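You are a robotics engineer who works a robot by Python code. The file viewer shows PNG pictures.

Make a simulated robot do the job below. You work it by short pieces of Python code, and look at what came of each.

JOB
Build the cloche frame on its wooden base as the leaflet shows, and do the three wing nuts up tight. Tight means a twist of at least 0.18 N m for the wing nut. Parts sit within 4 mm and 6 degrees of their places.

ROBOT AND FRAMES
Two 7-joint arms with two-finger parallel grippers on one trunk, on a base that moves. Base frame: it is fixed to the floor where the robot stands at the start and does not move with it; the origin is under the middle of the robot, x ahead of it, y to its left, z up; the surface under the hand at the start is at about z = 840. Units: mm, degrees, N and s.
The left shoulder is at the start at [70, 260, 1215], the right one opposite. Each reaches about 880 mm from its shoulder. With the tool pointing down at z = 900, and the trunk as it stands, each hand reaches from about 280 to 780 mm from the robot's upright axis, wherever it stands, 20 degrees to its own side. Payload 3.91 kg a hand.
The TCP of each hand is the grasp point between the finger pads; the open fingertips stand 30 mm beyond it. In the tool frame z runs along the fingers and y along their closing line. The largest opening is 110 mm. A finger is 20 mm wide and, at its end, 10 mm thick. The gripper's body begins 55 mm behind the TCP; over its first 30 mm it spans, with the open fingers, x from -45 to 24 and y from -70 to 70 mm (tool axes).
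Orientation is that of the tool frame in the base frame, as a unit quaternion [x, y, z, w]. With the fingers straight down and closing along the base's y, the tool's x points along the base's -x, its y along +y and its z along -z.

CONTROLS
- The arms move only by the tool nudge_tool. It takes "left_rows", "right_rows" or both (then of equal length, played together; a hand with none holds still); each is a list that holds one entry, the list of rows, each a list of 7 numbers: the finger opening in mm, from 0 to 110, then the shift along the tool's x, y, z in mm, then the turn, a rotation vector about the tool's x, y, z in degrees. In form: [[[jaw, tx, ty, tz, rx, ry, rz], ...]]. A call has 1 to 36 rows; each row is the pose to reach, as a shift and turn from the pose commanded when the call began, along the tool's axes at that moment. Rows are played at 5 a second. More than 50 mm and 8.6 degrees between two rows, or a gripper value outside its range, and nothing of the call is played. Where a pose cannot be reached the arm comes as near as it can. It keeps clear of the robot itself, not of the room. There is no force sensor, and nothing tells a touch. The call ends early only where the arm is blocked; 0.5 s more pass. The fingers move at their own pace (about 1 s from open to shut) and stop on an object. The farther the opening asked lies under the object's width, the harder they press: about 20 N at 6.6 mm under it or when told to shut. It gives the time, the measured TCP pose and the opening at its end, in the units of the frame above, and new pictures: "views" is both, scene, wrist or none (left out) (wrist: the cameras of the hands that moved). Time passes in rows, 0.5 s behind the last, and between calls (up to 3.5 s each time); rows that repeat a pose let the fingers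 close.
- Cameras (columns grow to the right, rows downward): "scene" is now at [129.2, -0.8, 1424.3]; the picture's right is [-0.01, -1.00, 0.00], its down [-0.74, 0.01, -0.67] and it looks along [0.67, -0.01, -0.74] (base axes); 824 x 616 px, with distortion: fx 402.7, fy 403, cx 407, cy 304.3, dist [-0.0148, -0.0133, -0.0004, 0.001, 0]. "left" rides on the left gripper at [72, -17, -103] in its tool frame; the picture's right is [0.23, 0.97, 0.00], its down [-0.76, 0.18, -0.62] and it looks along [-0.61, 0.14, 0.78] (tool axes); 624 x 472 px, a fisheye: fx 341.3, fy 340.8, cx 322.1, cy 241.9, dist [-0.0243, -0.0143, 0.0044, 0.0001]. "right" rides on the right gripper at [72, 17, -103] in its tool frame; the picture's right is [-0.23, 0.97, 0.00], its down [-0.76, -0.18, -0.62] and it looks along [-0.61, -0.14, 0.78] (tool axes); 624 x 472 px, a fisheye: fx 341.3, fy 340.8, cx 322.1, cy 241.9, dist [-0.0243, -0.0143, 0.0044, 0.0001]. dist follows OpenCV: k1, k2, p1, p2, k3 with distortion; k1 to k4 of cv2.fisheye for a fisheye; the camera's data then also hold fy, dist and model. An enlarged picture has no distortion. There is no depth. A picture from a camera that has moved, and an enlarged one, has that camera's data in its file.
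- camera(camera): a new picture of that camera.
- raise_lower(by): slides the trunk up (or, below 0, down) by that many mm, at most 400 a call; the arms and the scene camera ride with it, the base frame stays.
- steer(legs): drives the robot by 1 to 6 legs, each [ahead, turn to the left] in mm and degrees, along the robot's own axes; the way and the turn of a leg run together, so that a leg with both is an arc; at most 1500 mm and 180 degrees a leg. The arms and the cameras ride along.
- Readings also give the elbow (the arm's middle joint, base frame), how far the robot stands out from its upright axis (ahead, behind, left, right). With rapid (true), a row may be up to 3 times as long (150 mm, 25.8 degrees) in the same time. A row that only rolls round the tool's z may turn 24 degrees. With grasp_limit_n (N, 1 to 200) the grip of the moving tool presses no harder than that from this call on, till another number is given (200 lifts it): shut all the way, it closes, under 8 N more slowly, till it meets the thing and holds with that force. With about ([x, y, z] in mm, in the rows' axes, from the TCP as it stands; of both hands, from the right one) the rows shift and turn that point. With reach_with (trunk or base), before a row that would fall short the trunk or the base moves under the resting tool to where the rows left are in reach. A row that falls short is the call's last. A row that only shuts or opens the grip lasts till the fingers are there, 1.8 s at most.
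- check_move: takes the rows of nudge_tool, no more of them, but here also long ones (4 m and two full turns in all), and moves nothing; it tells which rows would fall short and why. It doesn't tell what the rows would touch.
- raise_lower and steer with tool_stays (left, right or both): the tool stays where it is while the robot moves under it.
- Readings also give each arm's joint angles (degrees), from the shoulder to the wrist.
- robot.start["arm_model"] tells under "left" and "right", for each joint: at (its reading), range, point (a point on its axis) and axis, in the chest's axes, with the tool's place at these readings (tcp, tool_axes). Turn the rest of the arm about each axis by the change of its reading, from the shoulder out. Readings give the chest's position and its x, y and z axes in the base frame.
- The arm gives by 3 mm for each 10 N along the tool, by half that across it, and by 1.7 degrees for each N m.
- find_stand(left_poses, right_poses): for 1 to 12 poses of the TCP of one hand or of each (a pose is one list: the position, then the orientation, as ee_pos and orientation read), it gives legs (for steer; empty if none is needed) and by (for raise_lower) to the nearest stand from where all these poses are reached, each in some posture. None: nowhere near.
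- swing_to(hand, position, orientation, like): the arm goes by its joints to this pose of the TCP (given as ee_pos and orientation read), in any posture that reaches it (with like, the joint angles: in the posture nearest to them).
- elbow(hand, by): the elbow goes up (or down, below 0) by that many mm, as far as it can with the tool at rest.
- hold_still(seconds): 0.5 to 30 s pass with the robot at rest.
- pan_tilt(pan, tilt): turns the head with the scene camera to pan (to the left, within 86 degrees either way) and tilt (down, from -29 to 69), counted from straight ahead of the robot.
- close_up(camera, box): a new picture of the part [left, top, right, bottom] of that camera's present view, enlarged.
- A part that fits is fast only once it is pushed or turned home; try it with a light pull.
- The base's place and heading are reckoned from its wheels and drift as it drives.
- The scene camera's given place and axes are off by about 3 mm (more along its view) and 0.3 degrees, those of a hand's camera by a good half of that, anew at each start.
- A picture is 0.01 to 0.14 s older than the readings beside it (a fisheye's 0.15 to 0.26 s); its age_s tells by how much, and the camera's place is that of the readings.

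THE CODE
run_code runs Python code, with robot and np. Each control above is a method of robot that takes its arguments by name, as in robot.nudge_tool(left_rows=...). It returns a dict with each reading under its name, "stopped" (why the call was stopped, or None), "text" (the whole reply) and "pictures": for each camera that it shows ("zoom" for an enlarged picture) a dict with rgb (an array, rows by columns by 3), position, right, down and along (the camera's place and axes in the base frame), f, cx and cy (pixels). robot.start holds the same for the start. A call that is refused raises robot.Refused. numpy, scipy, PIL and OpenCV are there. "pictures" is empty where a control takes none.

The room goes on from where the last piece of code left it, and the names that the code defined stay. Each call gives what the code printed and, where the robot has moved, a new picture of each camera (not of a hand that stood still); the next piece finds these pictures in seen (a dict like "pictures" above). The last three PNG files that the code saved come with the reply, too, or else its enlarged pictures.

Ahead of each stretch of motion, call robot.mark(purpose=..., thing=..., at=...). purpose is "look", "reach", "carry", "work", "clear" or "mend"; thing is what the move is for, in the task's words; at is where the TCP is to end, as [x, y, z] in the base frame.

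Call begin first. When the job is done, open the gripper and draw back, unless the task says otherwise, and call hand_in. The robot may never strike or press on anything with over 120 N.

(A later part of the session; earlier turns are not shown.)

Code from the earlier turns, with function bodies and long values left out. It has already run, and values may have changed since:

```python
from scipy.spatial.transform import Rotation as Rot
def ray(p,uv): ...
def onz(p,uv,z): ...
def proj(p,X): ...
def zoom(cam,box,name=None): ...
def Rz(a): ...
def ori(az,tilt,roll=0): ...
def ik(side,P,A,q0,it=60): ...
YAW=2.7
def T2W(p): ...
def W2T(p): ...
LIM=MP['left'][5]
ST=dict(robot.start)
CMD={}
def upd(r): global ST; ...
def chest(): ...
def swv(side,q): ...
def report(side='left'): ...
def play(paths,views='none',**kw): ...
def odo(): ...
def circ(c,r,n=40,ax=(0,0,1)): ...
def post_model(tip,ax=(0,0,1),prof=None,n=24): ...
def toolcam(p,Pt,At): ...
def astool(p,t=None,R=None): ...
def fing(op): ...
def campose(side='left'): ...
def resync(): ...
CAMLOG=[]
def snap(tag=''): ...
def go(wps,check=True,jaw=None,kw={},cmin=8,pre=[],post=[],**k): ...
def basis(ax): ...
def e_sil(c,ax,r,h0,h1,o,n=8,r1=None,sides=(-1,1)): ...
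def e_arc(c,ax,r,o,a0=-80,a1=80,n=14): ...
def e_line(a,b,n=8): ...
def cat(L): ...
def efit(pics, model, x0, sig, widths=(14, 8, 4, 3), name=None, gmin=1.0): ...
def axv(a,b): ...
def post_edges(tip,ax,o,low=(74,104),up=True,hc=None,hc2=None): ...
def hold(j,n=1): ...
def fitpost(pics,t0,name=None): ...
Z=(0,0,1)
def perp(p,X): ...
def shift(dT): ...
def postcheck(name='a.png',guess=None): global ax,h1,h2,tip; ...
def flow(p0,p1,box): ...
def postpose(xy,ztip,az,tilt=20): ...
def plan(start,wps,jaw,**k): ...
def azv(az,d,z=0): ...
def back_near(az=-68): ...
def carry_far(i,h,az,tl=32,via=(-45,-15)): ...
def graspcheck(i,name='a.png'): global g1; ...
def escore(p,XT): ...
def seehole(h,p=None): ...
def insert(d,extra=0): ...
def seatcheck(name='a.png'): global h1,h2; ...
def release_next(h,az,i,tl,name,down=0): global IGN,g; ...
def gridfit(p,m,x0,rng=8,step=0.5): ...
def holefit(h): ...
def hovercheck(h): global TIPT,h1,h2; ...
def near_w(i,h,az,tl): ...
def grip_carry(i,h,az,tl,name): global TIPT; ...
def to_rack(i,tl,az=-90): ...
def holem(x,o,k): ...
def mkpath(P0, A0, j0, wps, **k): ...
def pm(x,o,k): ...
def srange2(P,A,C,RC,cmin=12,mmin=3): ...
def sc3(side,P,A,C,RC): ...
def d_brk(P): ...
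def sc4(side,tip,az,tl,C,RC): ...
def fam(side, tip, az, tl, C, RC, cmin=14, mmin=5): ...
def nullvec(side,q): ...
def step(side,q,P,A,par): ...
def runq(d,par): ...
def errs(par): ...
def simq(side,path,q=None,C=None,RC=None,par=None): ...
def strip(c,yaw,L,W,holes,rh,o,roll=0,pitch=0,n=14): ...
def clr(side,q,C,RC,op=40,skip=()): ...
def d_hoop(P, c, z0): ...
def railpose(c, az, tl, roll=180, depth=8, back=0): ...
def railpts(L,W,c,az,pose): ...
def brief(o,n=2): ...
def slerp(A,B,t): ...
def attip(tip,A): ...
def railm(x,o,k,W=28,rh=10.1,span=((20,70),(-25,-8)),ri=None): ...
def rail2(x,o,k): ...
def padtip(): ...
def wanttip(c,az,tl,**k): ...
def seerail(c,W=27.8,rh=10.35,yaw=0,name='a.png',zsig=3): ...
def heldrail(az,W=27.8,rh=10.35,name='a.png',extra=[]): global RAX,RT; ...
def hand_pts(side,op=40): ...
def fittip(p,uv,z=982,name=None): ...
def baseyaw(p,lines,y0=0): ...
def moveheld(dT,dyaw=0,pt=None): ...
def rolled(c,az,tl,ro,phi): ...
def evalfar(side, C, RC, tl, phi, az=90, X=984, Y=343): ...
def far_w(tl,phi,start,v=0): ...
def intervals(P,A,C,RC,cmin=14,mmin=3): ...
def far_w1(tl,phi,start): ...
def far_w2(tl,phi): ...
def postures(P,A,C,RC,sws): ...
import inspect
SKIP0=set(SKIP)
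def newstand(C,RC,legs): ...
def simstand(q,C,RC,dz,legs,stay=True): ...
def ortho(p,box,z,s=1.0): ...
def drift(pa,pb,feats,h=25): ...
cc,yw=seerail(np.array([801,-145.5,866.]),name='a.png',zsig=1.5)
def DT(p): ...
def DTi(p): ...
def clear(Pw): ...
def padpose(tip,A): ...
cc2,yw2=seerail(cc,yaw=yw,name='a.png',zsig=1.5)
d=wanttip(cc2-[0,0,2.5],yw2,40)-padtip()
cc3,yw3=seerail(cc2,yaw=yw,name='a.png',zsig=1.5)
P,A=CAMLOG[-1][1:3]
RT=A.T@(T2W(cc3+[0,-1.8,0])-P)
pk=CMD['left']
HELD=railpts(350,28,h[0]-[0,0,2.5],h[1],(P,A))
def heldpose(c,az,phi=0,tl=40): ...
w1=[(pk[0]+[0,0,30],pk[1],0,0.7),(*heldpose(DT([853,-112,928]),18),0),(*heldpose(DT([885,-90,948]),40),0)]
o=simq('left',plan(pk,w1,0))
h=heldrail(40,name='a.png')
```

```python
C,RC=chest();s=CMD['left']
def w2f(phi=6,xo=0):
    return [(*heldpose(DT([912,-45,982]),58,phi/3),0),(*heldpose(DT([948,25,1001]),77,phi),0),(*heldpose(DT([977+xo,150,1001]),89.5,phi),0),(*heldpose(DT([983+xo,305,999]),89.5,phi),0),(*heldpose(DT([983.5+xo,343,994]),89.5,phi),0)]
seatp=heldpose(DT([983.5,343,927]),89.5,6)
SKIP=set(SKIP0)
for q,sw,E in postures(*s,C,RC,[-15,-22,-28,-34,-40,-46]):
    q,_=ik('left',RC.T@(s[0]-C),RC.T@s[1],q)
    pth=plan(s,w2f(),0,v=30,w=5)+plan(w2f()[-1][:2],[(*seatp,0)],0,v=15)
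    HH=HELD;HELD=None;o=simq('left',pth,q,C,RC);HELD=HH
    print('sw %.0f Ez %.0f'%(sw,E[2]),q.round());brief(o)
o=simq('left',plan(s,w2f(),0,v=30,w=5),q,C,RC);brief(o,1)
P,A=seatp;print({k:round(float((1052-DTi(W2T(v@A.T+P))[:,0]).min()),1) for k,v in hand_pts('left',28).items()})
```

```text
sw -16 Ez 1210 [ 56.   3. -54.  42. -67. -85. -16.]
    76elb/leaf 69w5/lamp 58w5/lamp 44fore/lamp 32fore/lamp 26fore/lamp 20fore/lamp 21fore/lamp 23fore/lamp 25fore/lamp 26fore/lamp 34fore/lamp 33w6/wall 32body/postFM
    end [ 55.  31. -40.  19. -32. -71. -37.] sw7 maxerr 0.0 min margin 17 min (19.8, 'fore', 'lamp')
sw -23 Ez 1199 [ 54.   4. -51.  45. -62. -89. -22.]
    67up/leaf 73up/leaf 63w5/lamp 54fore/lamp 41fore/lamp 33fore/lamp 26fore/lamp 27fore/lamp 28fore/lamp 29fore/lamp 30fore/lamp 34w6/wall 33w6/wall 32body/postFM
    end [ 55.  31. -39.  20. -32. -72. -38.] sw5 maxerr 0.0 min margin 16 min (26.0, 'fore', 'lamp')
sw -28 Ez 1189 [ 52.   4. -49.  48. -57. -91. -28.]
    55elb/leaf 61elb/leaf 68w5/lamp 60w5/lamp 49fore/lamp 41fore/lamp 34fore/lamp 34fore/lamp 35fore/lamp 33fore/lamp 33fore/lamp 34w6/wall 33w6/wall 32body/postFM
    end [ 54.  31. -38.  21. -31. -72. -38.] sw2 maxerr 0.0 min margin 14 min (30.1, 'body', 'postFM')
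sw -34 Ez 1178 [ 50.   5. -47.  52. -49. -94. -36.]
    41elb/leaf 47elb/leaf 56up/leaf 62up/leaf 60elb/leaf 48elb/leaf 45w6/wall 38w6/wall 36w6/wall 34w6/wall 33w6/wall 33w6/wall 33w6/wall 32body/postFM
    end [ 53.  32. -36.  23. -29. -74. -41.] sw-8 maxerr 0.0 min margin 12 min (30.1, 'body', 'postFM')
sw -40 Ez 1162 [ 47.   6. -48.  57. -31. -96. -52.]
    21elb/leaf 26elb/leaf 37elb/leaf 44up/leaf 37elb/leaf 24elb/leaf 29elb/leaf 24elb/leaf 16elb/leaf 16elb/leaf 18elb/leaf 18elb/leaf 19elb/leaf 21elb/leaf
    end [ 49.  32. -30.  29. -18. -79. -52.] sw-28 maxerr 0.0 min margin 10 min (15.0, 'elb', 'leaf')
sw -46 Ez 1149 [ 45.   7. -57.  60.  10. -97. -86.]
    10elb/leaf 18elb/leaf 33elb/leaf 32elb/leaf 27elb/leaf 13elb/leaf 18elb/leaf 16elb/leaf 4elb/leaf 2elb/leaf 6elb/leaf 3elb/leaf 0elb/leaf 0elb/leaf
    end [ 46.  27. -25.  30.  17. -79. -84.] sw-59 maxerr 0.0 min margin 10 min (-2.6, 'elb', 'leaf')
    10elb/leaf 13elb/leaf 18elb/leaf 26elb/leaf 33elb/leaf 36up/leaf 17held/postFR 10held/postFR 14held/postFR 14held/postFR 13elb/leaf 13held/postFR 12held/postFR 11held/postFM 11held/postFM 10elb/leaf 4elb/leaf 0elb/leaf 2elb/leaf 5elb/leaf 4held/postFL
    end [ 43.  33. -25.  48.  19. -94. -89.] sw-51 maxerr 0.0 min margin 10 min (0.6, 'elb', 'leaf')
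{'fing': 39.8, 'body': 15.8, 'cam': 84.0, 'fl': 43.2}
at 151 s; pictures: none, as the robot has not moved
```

```python
r=upd(robot.elbow(hand='left',by=-95));print(r['stopped'],r['text'][:300]);report('left');print(ST['left_elbow'])
p=snap('elbow down')
o=simq('left',plan(CMD['left'],w2f(),0,v=30,w=5));brief(o,1)
HH=HELD;HELD=None;o=simq('left',plan(CMD['left'],w2f(),0,v=30,w=5)+plan(w2f()[-1][:2],[(*seatp,0)],0,v=15));HELD=HH;brief(o,1)
```

```text
None t: 153.3
left_ee_pos: [880.4, -49.9, 966.7]
left_orientation: [0.875, 0.342, 0.319, -0.127]
left_opening: 27.7
left_joint angles: [53.0, 3.8, -49.5, 46.4, -58.2, -90.6, -26.5]
left_elbow: [648.4, 95.7, 1194.2]
right_ee_pos: [390.7, -610.3, 1156.0]
right_orientation: [0.184, 0.983, 0.0, -0.002]
right
t 153.3 left tipT [891.81 -78.79 943.77] err [0.56 0.79 1.33] [0.27, 0.05, 0.08] open 27.7 q [53.0, 3.8, -49.5, 46.4, -58.2, -90.6, -26.5] sw -27 clr (23.0, 'held', 'wall') cz 1406.5 stopped None
[648.4, 95.7, 1194.2]
cam-cmd [-0.92 -0.35  2.83] [0.28 0.11 0.06] cam-meas [-1.48 -1.13  1.51] [ 0.    0.06 -0.02]
    23held/wall 25held/wall 27held/wall 31held/wall 34held/wall 38held/wall 17held/postFR 10held/postFR 14held/postFR 14held/postFR 13held/postFR 13held/postFR 12held/postFR 11held/postFM 11held/postFM 10held/postFM 10held/postFM 9held/postFM 7held/postFM 5held/postFL 4held/postFL
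    end [ 56.  36. -32.  33. -54. -83. -22.] sw-11 maxerr 0.0 min margin 15 min (4.7, 'held', 'postFL')
    61up/leaf 62elb/leaf 66up/leaf 71up/leaf 66w5/lamp 62w5/lamp 58w5/lamp 51fore/lamp 45fore/lamp 41fore/lamp 37fore/lamp 34fore/lamp 30fore/lamp 30fore/lamp 31fore/lamp 31fore/lamp 31fore/lamp 31fore/lamp 31fore/lamp 31fore/lamp 31fore/lamp 34fore/lamp 34w6/wall 34w6/wall 33w6/wall 33w6/wall 32body/postFM 30body/postFM
    end [ 54.  31. -39.  20. -31. -72. -38.] sw3 maxerr 0.0 min margin 15 min (30.0, 'fore', 'lamp')
at 153 s; pictures: scene
```

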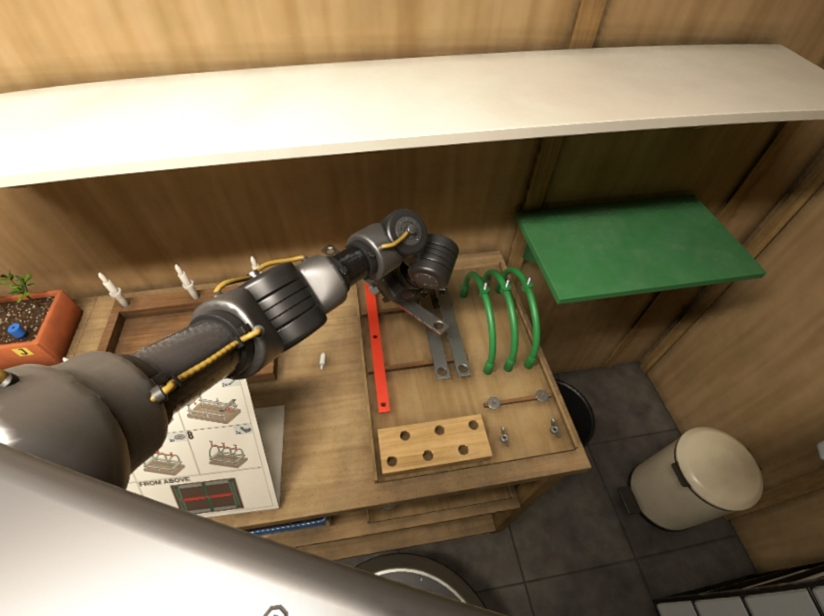

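```python
r=go(w2f(),v=30,w=5,cmin=3)
p=snap('l2 hover');h=heldrail(89.5,name='a.png');print(ST['left_elbow'])
zs=zoom('scene',[70,220,290,340],'b.png')
```

```text
21 rows; sim end [ 56.  36. -32.  33. -54. -83. -22.] sw-11 min (4.7, 'held', 'postFL') every row is in reach
t 157.9 left tipT [981.67 355.07 991.09] err [-0.64 -0.38  2.31] [0.09, 0.04, -0.05] open 27.7 q [53.7, 36.4, -28.0, 35.5, -51.9, -86.0, -25.4] sw -18 clr (7.6, 'held', 'postFL') cz 1406.5 stopped None
cam-cmd [-0.16 -0.45  2.63] [ 0.08  0.06 -0.07] cam-meas [ 0.49 -0.07  0.33] [-0.01  0.02 -0.03]
  fit n 80 med 0.46 inl 0.80 sd [0.07 0.05 0.31 0.14 0.52]
held [982.6  347.46 997.47] yaw 89.59935736572486 pitch -1.447131392355477 in tool [-1.91  1.14 20.58]
[680.4, 308.5, 1244.4]
at 158 s; pictures: scene, left, f1.png, a.png, b.png
```

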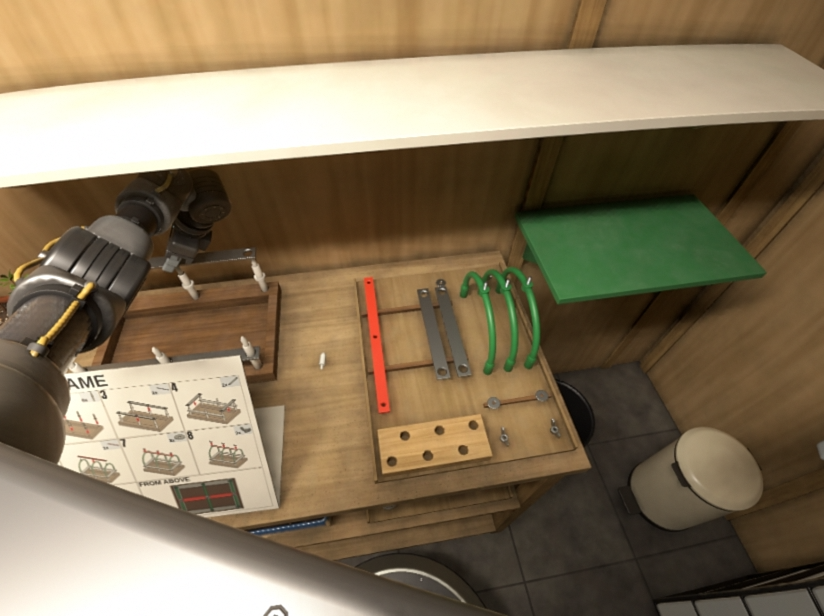

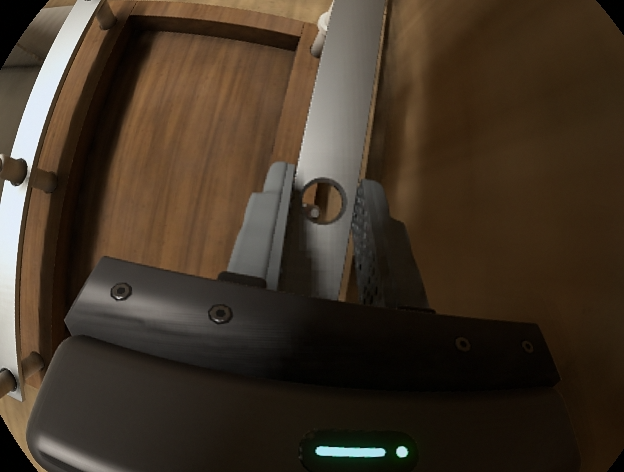

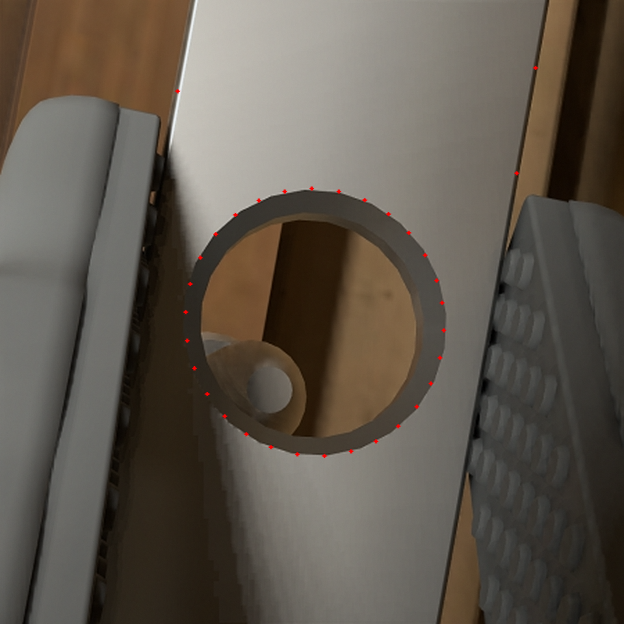

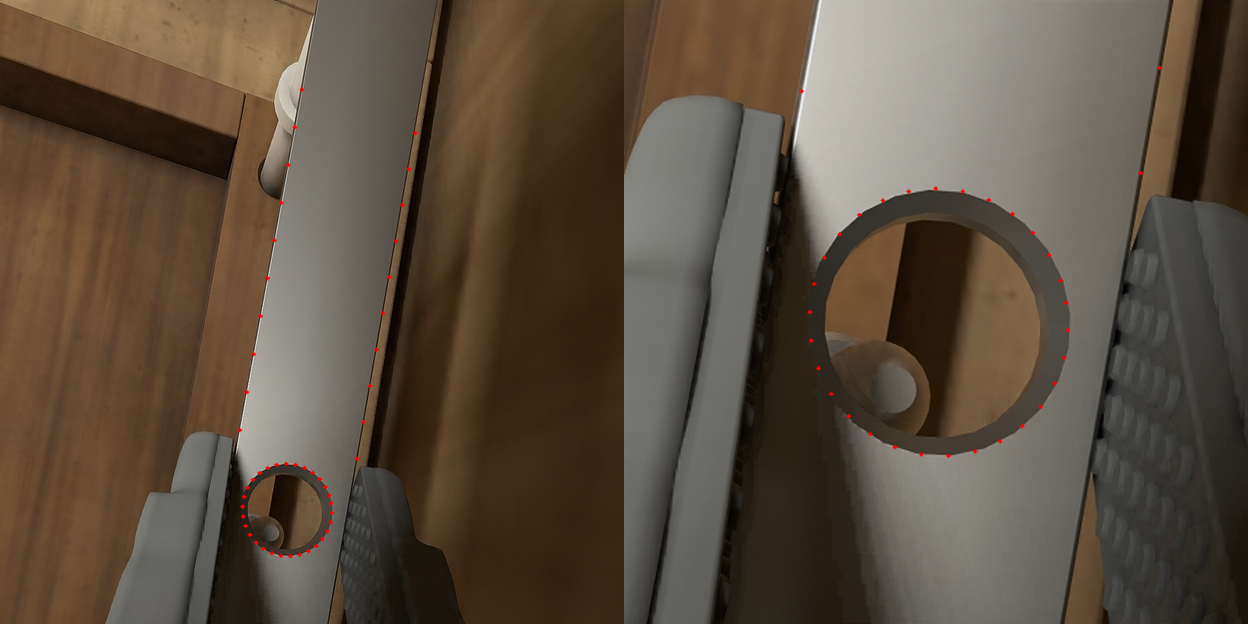

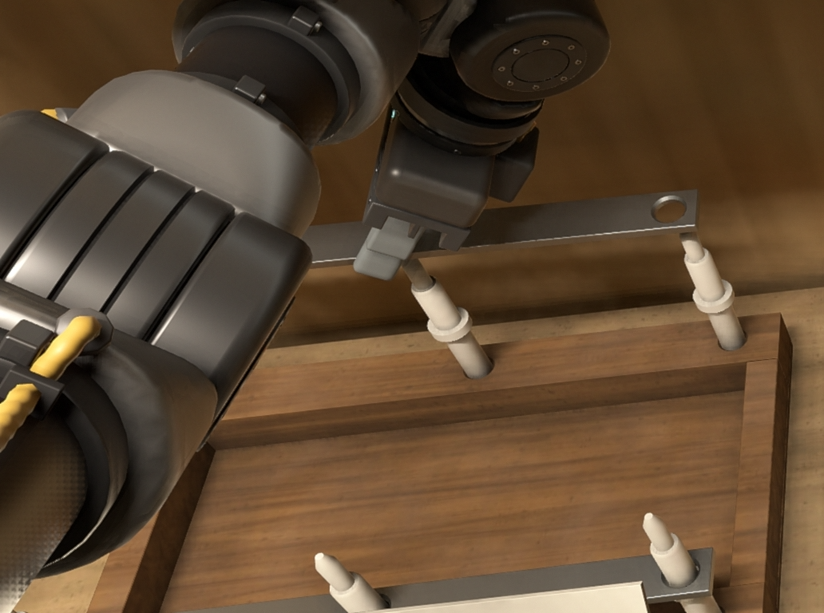

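```python
RT=np.array([-2.2,1.17,21.1]);P,A,p=CAMLOG[-1][1],CAMLOG[-1][2],CAMLOG[-1][-1];c=P+A@RT;u=proj(p,c)
rb=zoom('left',[u[0]-55,u[1]-55,u[0]+55,u[1]+55]);print(W2T(c))
for z in(979,982,985):print(fittip(rb,[269,387],z,name='a.png'))
print(DT([983,343,982]))
zb=zoom('left',[0,0,420,330],'b.png')
zc=zoom('left',[270,0,400,110],'c.png')
```

```text
[982.69 347.57 996.89]
  fit n 17 med 0.13 inl 0.88 sd [0.02 0.03 0.01 0.02]
(array([983.75, 343.82, 979.  ]), np.float64(2.0383643647996075))
  fit n 17 med 0.13 inl 0.88 sd [0.02 0.02 0.01 0.02]
(array([983.11, 343.46, 982.  ]), np.float64(2.001143481413449))
  fit n 17 med 0.14 inl 0.88 sd [0.02 0.02 0.01 0.02]
(array([982.46, 343.1 , 985.  ]), np.float64(1.960636579942643))
[982.39 348.08 982.  ]
at 158 s; pictures: a.png, b.png, c.png
```

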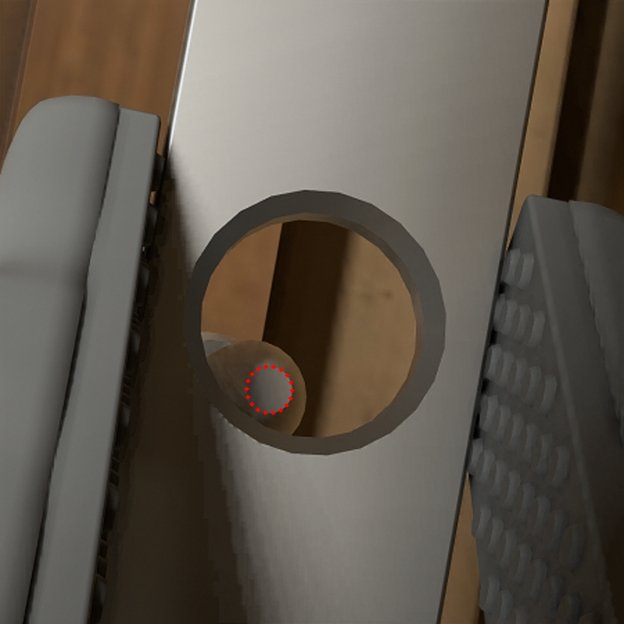

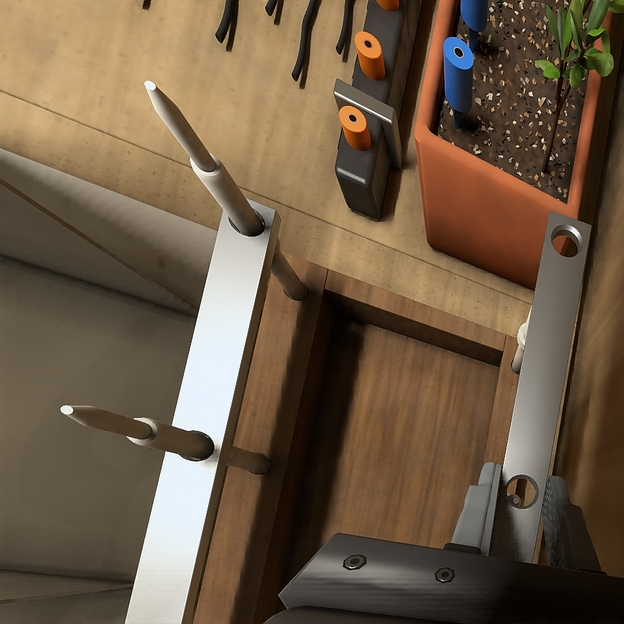

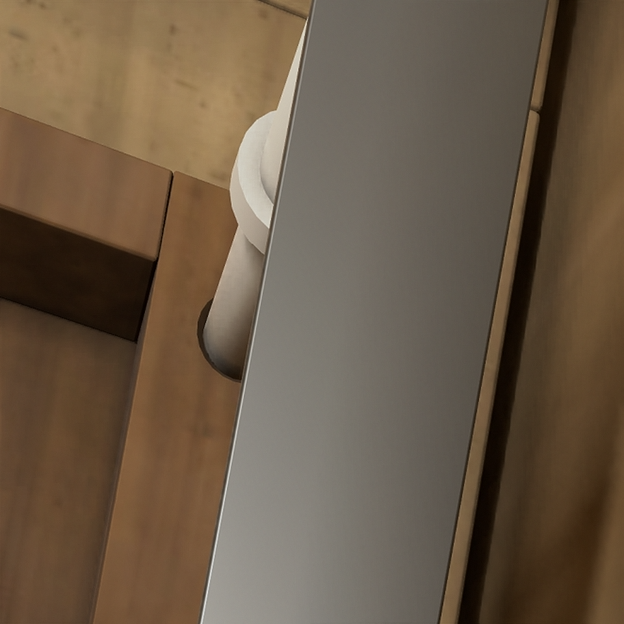

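```python
DR=dict(a=0.0,c=np.array([700,-100,0.]),d=np.array([0.3,1.0,0]))
Rr=Rz(YAW)@Rot.from_euler('y',-6,degrees=True).as_matrix()@Rz(-YAW);nz=Rr@Z
x=efit([zb],lambda x,o,k:e_arc(x[:3],nz,10.35,o,-180,170,24),onz(zb,[567,240],997),[3,3,3],widths=(4,3,2),name='c.png')
o_=np.array(zb['position']);d=(x-o_)/np.linalg.norm(x-o_);ts=np.linspace(100,400,3001);k=np.argmin(np.abs(np.linalg.norm(o_+ts[:,None]*d-c,axis=1)-160));e=W2T(o_+ts[k]*d);v=e-W2T(c)
print('far hole',e,'yaw',np.degrees(np.arctan2(v[1],v[0])),'pitch up',np.degrees(np.arcsin(v[2]/160)))
for uv,z in[([150,85],982),([67,410],982),([247,222],926.5),([196,446],926.5),([328,270],876),([296,400],876),([275,500],876),([504,338],876),([486,455],876)]:print(uv,W2T(onz(zb,uv,z)))
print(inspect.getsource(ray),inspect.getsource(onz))
```

```text
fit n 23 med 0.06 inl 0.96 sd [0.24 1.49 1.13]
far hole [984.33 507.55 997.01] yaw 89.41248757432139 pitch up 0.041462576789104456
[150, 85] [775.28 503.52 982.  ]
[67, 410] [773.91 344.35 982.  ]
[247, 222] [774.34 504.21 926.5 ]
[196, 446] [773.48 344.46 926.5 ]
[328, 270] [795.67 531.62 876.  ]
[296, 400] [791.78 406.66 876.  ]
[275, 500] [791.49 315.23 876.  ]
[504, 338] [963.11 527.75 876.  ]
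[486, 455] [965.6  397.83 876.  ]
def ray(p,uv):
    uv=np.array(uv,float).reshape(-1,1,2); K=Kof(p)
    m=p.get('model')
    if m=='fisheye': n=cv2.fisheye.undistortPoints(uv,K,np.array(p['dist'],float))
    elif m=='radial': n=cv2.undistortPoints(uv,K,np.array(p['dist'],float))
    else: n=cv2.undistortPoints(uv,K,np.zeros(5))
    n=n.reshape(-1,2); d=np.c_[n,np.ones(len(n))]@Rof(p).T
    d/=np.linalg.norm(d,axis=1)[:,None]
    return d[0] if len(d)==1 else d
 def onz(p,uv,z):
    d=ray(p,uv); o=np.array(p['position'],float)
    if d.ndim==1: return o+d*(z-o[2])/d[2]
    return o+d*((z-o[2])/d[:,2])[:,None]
at 158 s; pictures: c.png
```

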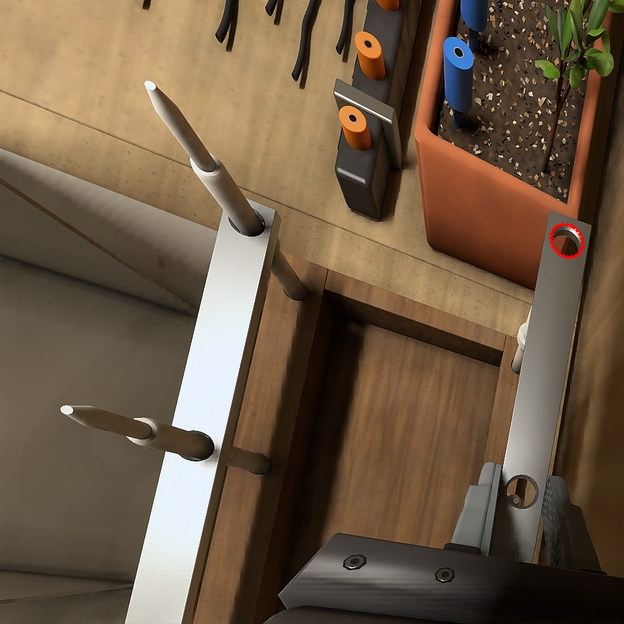

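```python
IGN=set(['FR','FM','FL']);HELD0=HELD
r=go([(*moveheld([0.4,-4.0,-3],0.15),0,.6),(*moveheld([0.4,-4.0,-33],0.15),0)],v=12,blend=4)
p=snap('l2 on pins');P,A=CAMLOG[-1][1:3];c=P+A@RT;u=proj(p,c);print(W2T(c))
rb=zoom('left',[u[0]-55,u[1]-55,u[0]+55,u[1]+55],'a.png');zb=zoom('left',[0,0,420,330],'b.png');zs=zoom('scene',[150,230,290,330],'c.png')
```

```text
6 rows; sim end [ 54.  34. -34.  30. -42. -80. -30.] sw-11 min (33.2, 'w6', 'wall') every row is in reach
t 159.6 left tipT [982.59 351.12 956.89] err [-0.16 -0.32  1.11] [0.09, 0.04, -0.2] open 27.7 q [54.0, 34.2, -34.4, 29.2, -42.1, -79.6, -30.5] sw -10 clr (32.3, 'w6', 'wall') cz 1406.5 stopped None
cam-cmd [ 0.7 -1.8  1.3] [ 0.09  0.12 -0.05] cam-meas [ 0.86 -1.48  0.2 ] [-0.    0.08  0.15]
[983.92 342.23 962.56]
at 160 s; pictures: scene, left, a.png, b.png, c.png
```

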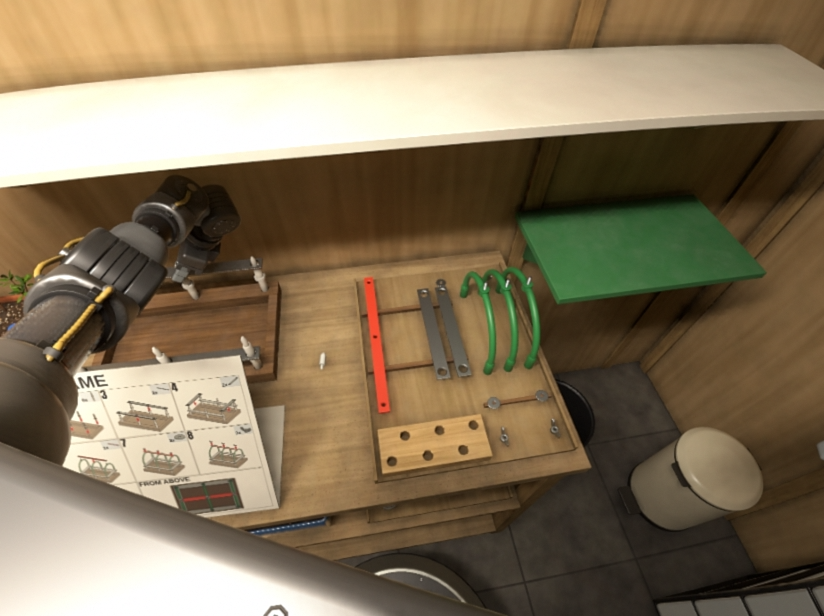

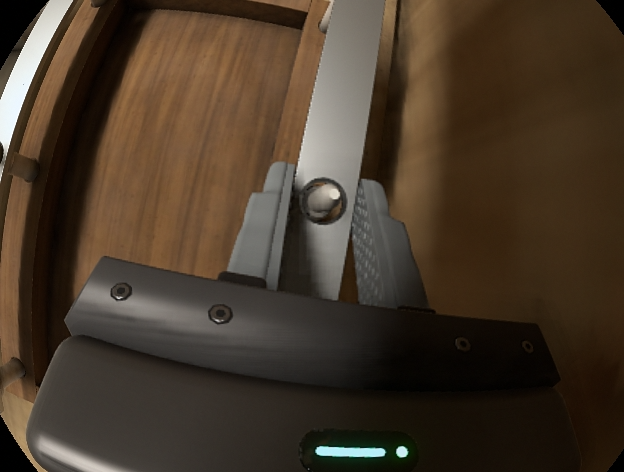

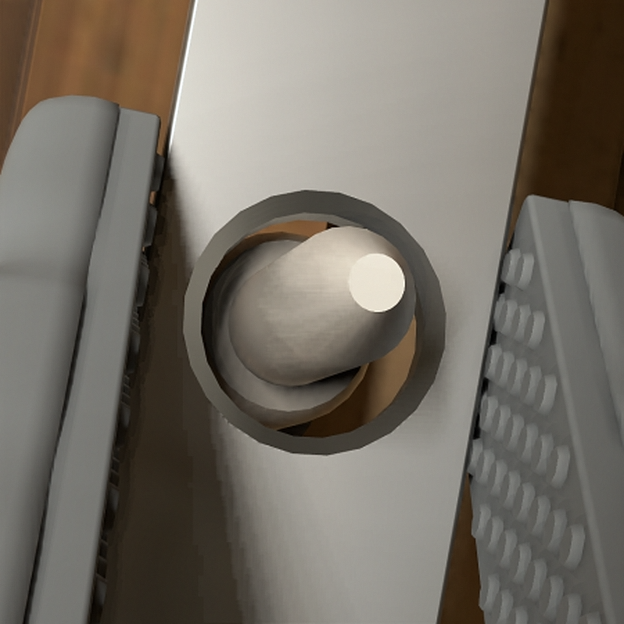

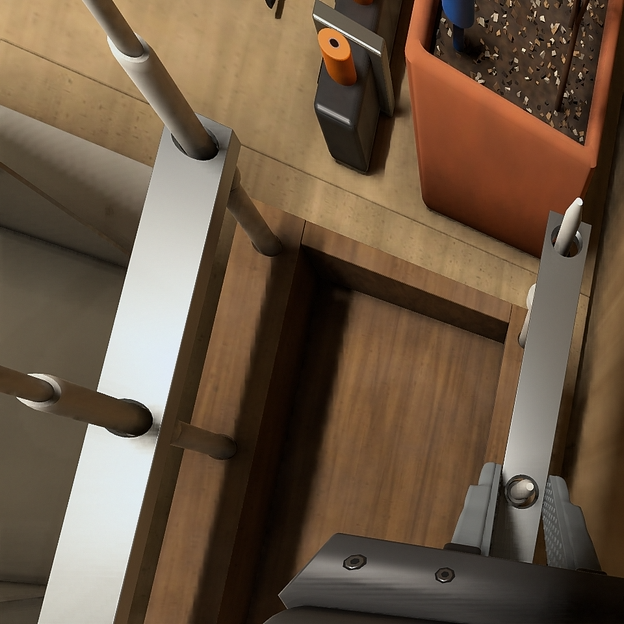

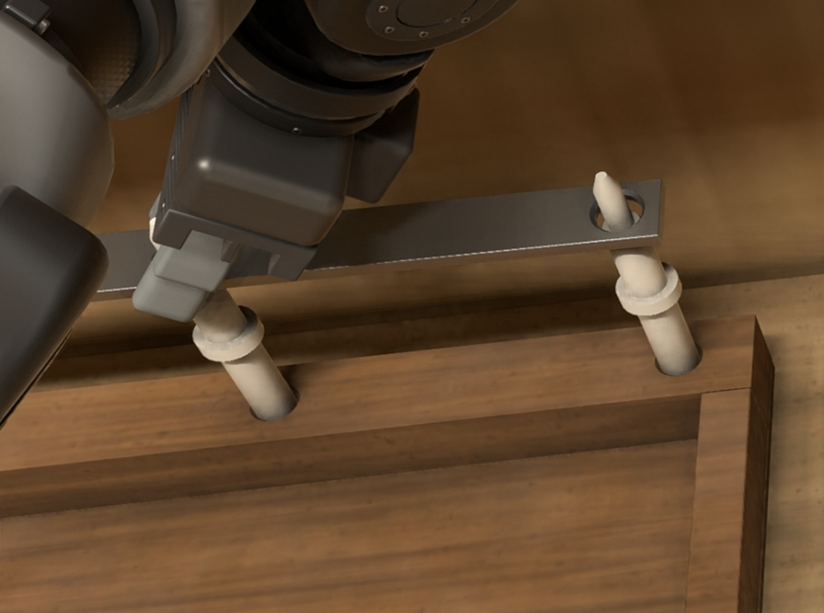

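```python
print(fittip(rb,[377,283],982))
x=efit([rb],lambda x,o,k:e_arc(x[:3],Z,x[3],o,-180,170,30),[*onz(rb,[292,325],956),7],[1,1,.01,.5],widths=(6,4,3),name='a.png');print(W2T(x[:3]),x[3],'hole',W2T(c))
ze=zoom('left',[330,-30,400,30],'b.png') if False else None
print(W2T(onz(zb,[579,200],982)),W2T(onz(zb,[567,240],W2T(c)[2])))
print(W2T(onz(zs,[602,175],978)),W2T(onz(zs,[617,211],958.5)))
```

```text
fit n 18 med 0.02 inl 1.00 sd [0.02 0.02 0.01 0.01]
(array([983.05, 342.56, 982.  ]), np.float64(1.9817828754576836))
  fit n 20 med 0.26 inl 0.70 sd [0.03 0.02 0.01 0.02]
[983.2  342.53 956.  ] 6.9184897999729635 hole [983.92 342.23 962.56]
[983.47 501.98 982.  ] [985.34 502.77 962.56]
[983.99 190.89 978.  ] [983.87 191.02 958.5 ]
at 160 s; pictures: a.png
```

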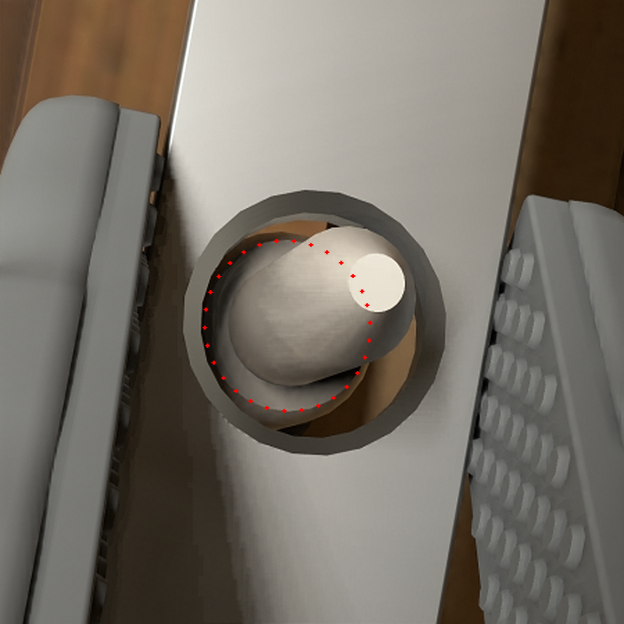

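```python
r=go([(*moveheld([-0.9,0.3,-1],0.3),0,.5),(*moveheld([-0.9,0.3,-13],0.3),0)],v=7,blend=2)
p=snap('l2 over shoulders');P,A=CAMLOG[-1][1:3];c=P+A@RT;u=proj(p,c);print(W2T(c))
rb=zoom('left',[u[0]-55,u[1]-55,u[0]+55,u[1]+55],'a.png');zb=zoom('left',[0,0,420,330],'b.png');zs=zoom('scene',[150,230,290,330],'c.png')
```

```text
5 rows; sim end [ 53.  33. -35.  27. -38. -78. -33.] sw-9 min (33.3, 'w6', 'wall') every row is in reach
t 161.1 left tipT [981.06 352.   943.48] err [-0.68  0.26  0.71] [0.06, 0.03, 0.01] open 27.7 q [53.9, 33.3, -35.8, 26.6, -38.7, -77.5, -32.2] sw -7 clr (33.2, 'w6', 'wall') cz 1406.5 stopped None
cam-cmd [-0.34  0.17  2.19] [0.01 0.11 0.09] cam-meas [ 0.35 -0.09  1.49] [-0.05  0.08  0.08]
[981.96 344.48 950.44]
at 161 s; pictures: scene, left, a.png, b.png, c.png
```

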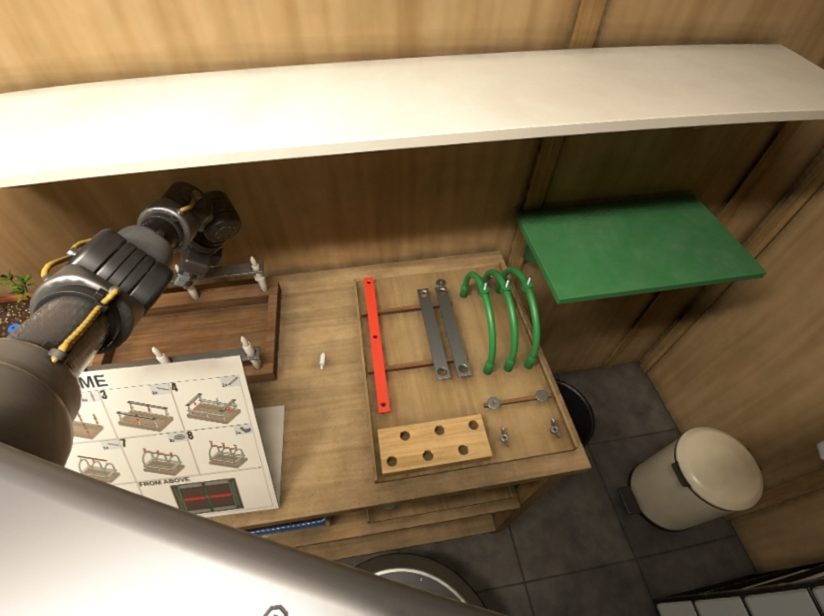

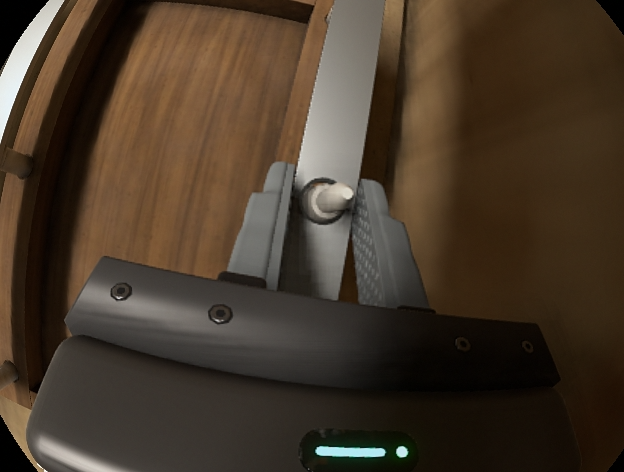

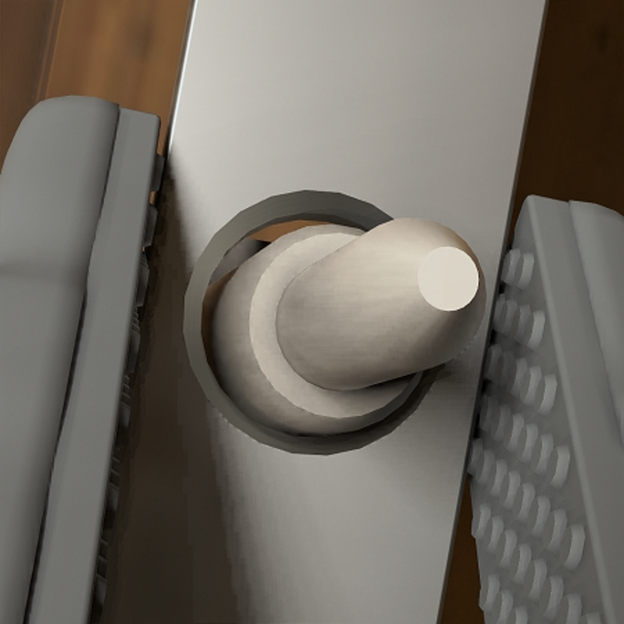

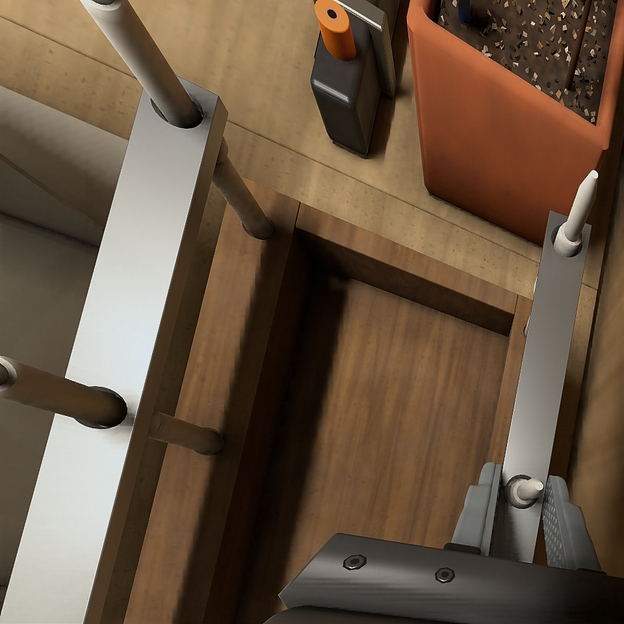

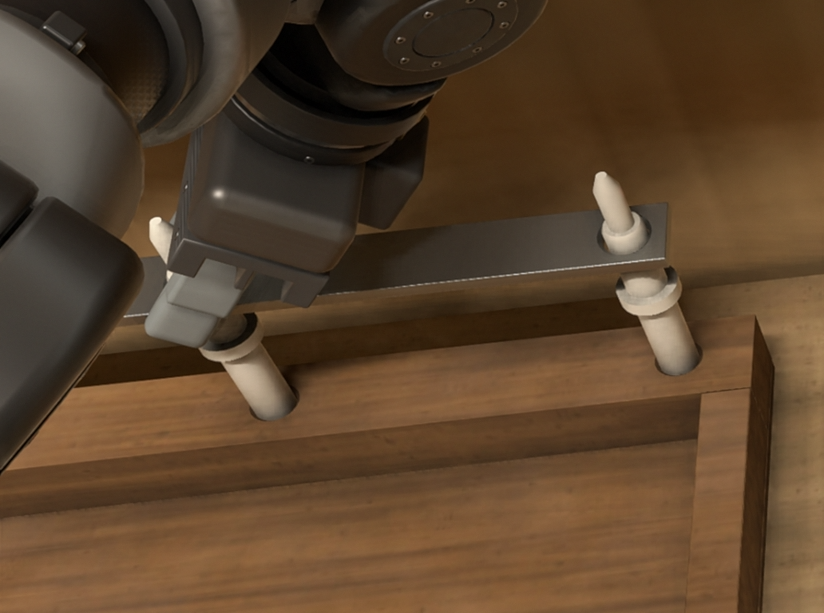

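```python
r=go([(*shift([0,0,-21.5]),0)],v=9)
p=snap('l2 seated');P,A=CAMLOG[-1][1:3];c=P+A@RT;u=proj(p,c);print(W2T(c))
rb=zoom('left',[u[0]-55,u[1]-55,u[0]+55,u[1]+55],'a.png');zs=zoom('scene',[150,230,290,330],'c.png')
```

```text
5 rows; sim end [ 53.  31. -37.  21. -29. -74. -40.] sw-4 min (33.3, 'w6', 'wall') every row is in reach
t 162.4 left tipT [981.44 351.75 922.06] err [-0.29  0.04  0.81] [-0.01, 0.16, -0.11] open 27.7 q [54.7, 30.6, -38.5, 19.5, -30.1, -72.6, -38.5] sw 3 clr (32.3, 'w6', 'wall') cz 1406.5 stopped None
cam-cmd [-2.3  -0.15  2.18] [0.11 0.18 0.04] cam-meas [-2.01 -0.19  1.37] [0.12 0.03 0.16]
[979.99 344.19 928.94]
at 162 s; pictures: scene, left, a.png, c.png
```

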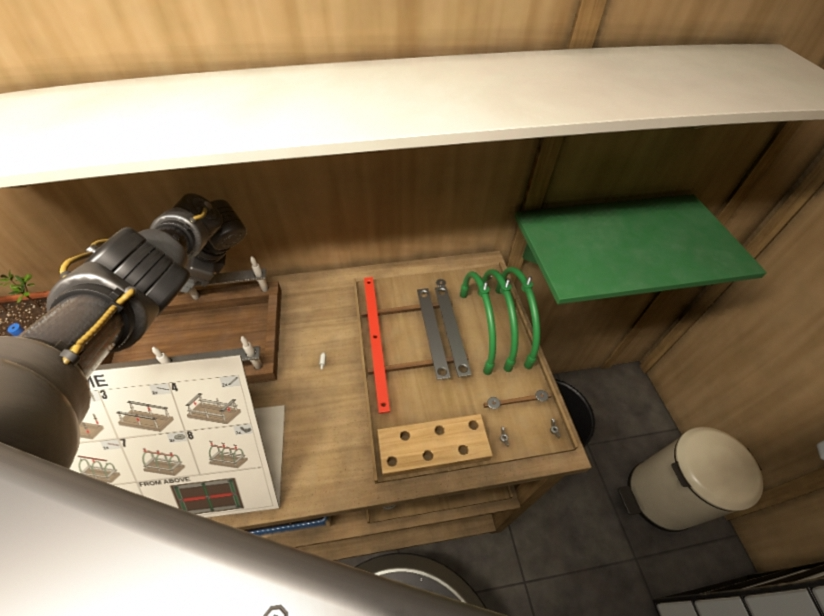

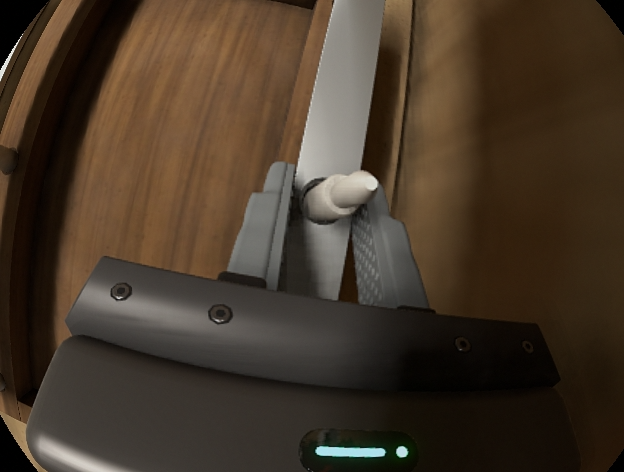

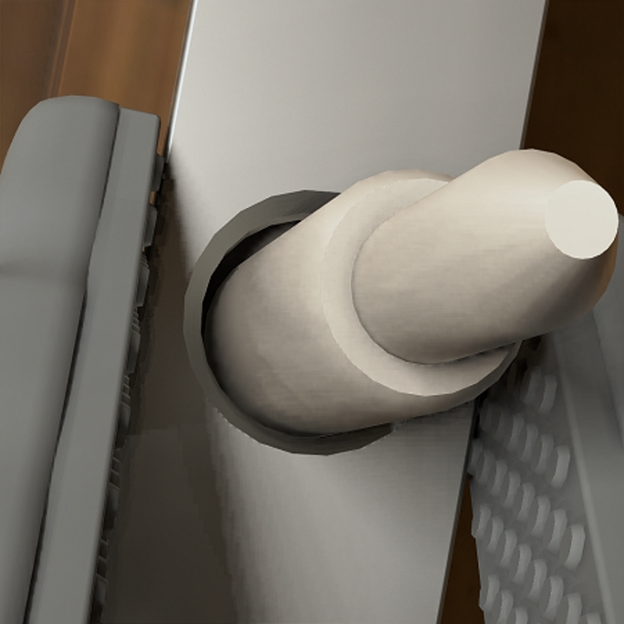

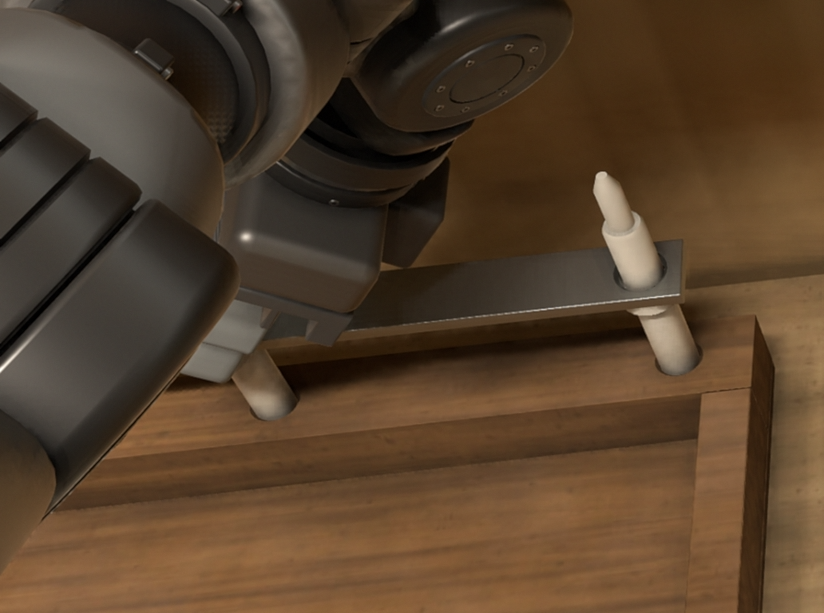

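```python
HELD=None;IGN=set()
C,RC=chest();print(C)
for cz in(1406,1350,1300,1250):
  print('cz',cz);Cc=np.array([C[0],C[1],cz])
  for tl in(30,36,42):
    print('  tl',tl,' || '.join(nm+': '+intervals(*railpose(c_,0,tl),Cc,RC) for nm,c_ in[('s2',[808,-235,863]),('R',[878,183,929]),('Lh',[881,503,995]),('L',[881,503,929])]))
```

```text
[ 195.4  -10.  1406.5]
cz 1406
  tl 30 s2: -103..67(134) q4=43 || R: -228..-186(69) -157..-133(53) -17..48(69) q4=95 || Lh: -157..-142(23) -73..-37(56) 108..119(20) q4=76 || L: -236..-156(65) 25..54(60) q4=67
  tl 36 s2: -104..64(141) q4=45 || R: -227..-194(53) -10..48(52) q4=98 || Lh: -238..-212(29) -202..-149(33) -65..-49(32) 106..118(39) q4=79 || L: -235..-160(50) 33..55(32) q4=70
  tl 42 s2: -103..65(144) q4=45 || R: -223..-200(40) 0..49(39) q4=100 || Lh: -239..-154(47) 108..117(46) q4=81 || L: -231..-163(37) q4=72
cz 1350
  tl 30 s2: -92..64(117) q4=55 || R: -235..-184(70) -172..-154(68) -4..46(70) q4=102 || Lh: -236..-233(15) 88..119(30) q4=84 || L: -237..-222(23) -215..-166(63) 33..33(60) 35..35(60) 38..38(54) 41..41(47) 110..119(34) q4=75
  tl 36 s2: -92..63(119) q4=57 || R: -231..-197(54) -151..-132(36) -1..46(54) q4=104 || Lh: -237..-222(31) -45..-45(28) 85..118(46) q4=87 || L: -238..-169(52) 112..118(39) q4=77
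  tl 42 s2: -92..63(126) q4=58 || R: -228..-202(41) 1..45(40) q4=107 || Lh: -237..-222(37) -198..-198(16) 53..59(29) 81..118(46) q4=89 || L: -239..-173(38) 114..117(26) q4=80
cz 1300
  tl 30 s2: -79..66(106) q4=63 || R: -236..-180(72) 4..46(69) q4=108 || Lh: -238..-227(19) 68..117(36) q4=88 || L: -237..-227(23) -212..-192(57) 94..118(53) q4=82
  tl 36 s2: -77..-50(83) -46..65(110) q4=64 || R: -234..-198(55) 5..43(55) q4=110 || Lh: -239..-222(37) 58..116(51) q4=91 || L: -238..-228(26) -217..-189(53) 92..117(40) q4=85
  tl 42 s2: -75..-46(83) -33..64(118) q4=65 || R: -231..-204(42) -146..-139(25) 9..44(41) q4=112 || Lh: -239..-226(41) 58..116(46) q4=93 || L: -239..-187(39) 100..117(24) q4=86
cz 1250
  tl 30 s2: -66..-46(59) 17..66(99) q4=70 || R: -234..-187(73) 13..41(70) 119..119(31) q4=112 || Lh: -239..-221(24) 60..116(39) q4=91 || L: -239..-201(46) 75..117(51) q4=87
  tl 36 s2: -62..-53(56) -52..-36(44) 17..67(104) q4=71 || R: -234..-196(57) 12..39(56) 119..119(36) q4=115 || Lh: -239..-220(43) 65..116(57) q4=94 || L: -239..-205(41) 56..116(37) q4=90
  tl 42 s2: -58..-46(55) -41..-25(41) 22..69(116) q4=72 || R: -237..-204(43) 18..41(42) q4=118 || Lh: -239..-224(46) 65..116(46) q4=96 || L: -236..-209(38) 108..119(21) q4=92
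at 162 s; pictures: none, as the robot has not moved
```

```python
def hpose(c,az,tl,rt,phi=0):
    A=Rz(YAW)@Rot.from_euler('y',-phi,degrees=True).as_matrix()@Rz(-YAW)@ori(az+YAW,tl,180);return T2W(c)-A@rt,A
def setel(q,pose,Cc,Rc,sw):
    q=postures(*pose,Cc,Rc,[sw])[0][0];return ik('left',Rc.T@(pose[0]-Cc),Rc.T@pose[1],q)[0]
def summ(o):
    m=min((x[2] for x in o),key=lambda x:x[0]);Q=np.array([x[0] for x in o])
    return '%d%s/%s e%.0f mar%d dq%d sw%d q2=%d'%(m[0],m[1][:4],m[2][:5],max(x[1] for x in o),np.minimum(Q-LIM[:,0],LIM[:,1]-Q).min(),np.abs(np.diff(Q,axis=0)).max(),swv('left',Q[-1]),Q[:,1].max())
SKIP=set(SKIP0)
tl=32
pkS=railpose([808,-191,863],0,tl);pkS2=railpose([808,-235,863],0,tl)
def toend(y,tl): return [(*railpose([815,-180,905],0,tl),0),(*railpose([865,20,990],0,tl),0),(*railpose([878,140,1000],0,tl),0)]+([(*railpose([880,y-30,1000],0,tl),0)] if y>200 else [])+[(*railpose([880,y,992],0,tl),0),(*railpose([880,y,929],0,tl),0)]
for hd in(-21.3,-12,-5):
  for cz in(1406,1340,1280):
    Cc=np.array([195,-10,cz]);Rc=Rz(hd);res=[]
    for sw in(0,20,40,55):
        try:q=setel(None,pkS,Cc,Rc,sw)
        except Exception as e:continue
        o=simq('left',plan(pkS,toend(503,tl),0),q,Cc,Rc);res.append('%d: '%swv('left',q)+summ(o))
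    print(hd,cz,' | '.join(res))
```

```text
-21.3 1406 0: 12body/postN e0 mar4 dq6 sw43 q2=89 | 19: 6elb/shelf e0 mar15 dq7 sw48 q2=89 | 39: 1fore/shelf e0 mar19 dq7 sw51 q2=88 | 55: 1fore/shelf e0 mar12 dq7 sw51 q2=88
-21.3 1340 0: -2elb/shelf e0 mar0 dq10 sw38 q2=94 | 20: 0elb/shelf e0 mar6 dq7 sw38 q2=94 | 41: -1elb/shelf e0 mar18 dq7 sw38 q2=94 | 56: -2elb/shelf e0 mar12 dq7 sw38 q2=95
-21.3 1280 3: 3w5/lamp e0 mar0 dq7 sw24 q2=98 | 19: 3w5/lamp e0 mar1 dq7 sw24 q2=98 | 38: 1elb/shelf e0 mar12 dq7 sw23 q2=98 | 56: 0elb/shelf e0 mar14 dq7 sw22 q2=98
-12 1406 0: 12body/postN e0 mar9 dq7 sw25 q2=75 | 19: 12body/postN e0 mar11 dq8 sw36 q2=75 | 39: 9w5/lamp e0 mar7 dq9 sw44 q2=73 | 55: 6w5/lamp e0 mar4 dq9 sw45 q2=73
-12 1340 0: 6elb/leaf e0 mar0 dq6 sw27 q2=79 | 20: 7w5/lamp e0 mar9 dq6 sw33 q2=79 | 40: 4w5/lamp e0 mar9 dq7 sw37 q2=78 | 56: 5w5/lamp e0 mar5 dq7 sw37 q2=78
-12 1280 0: 5w5/lamp e0 mar0 dq7 sw27 q2=81 | 19: 7w5/lamp e0 mar3 dq6 sw28 q2=81 | 39: 6w5/shelf e0 mar11 dq6 sw30 q2=80 | 54: 7w5/shelf e0 mar7 dq6 sw30 q2=80
-5 1406 0: 12body/postN e0 mar3 dq9 sw5 q2=61 | 0: 12body/postN e0 mar3 dq9 sw5 q2=61 | 0: 12body/postN e0 mar3 dq9 sw5 q2=61 | 0: 12body/postN e0 mar3 dq9 sw5 q2=61
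-5 1340 0: -1elb/leaf e0 mar0 dq6 sw16 q2=67 | 20: 11w5/lamp e0 mar3 dq7 sw26 q2=67 | 36: 6w5/lamp e0 mar1 dq8 sw33 q2=66 | 36: 6w5/lamp e0 mar1 dq8 sw33 q2=66
-5 1280 0: 0elb/leaf e0 mar0 dq9 sw23 q2=69 | 18: 7w5/lamp e0 mar2 dq6 sw24 q2=69 | 39: 10w5/shelf e0 mar2 dq7 sw32 q2=67 | 44: 12w5/shelf e0 mar1 dq7 sw32 q2=67
at 162 s; pictures: none, as the robot has not moved
```

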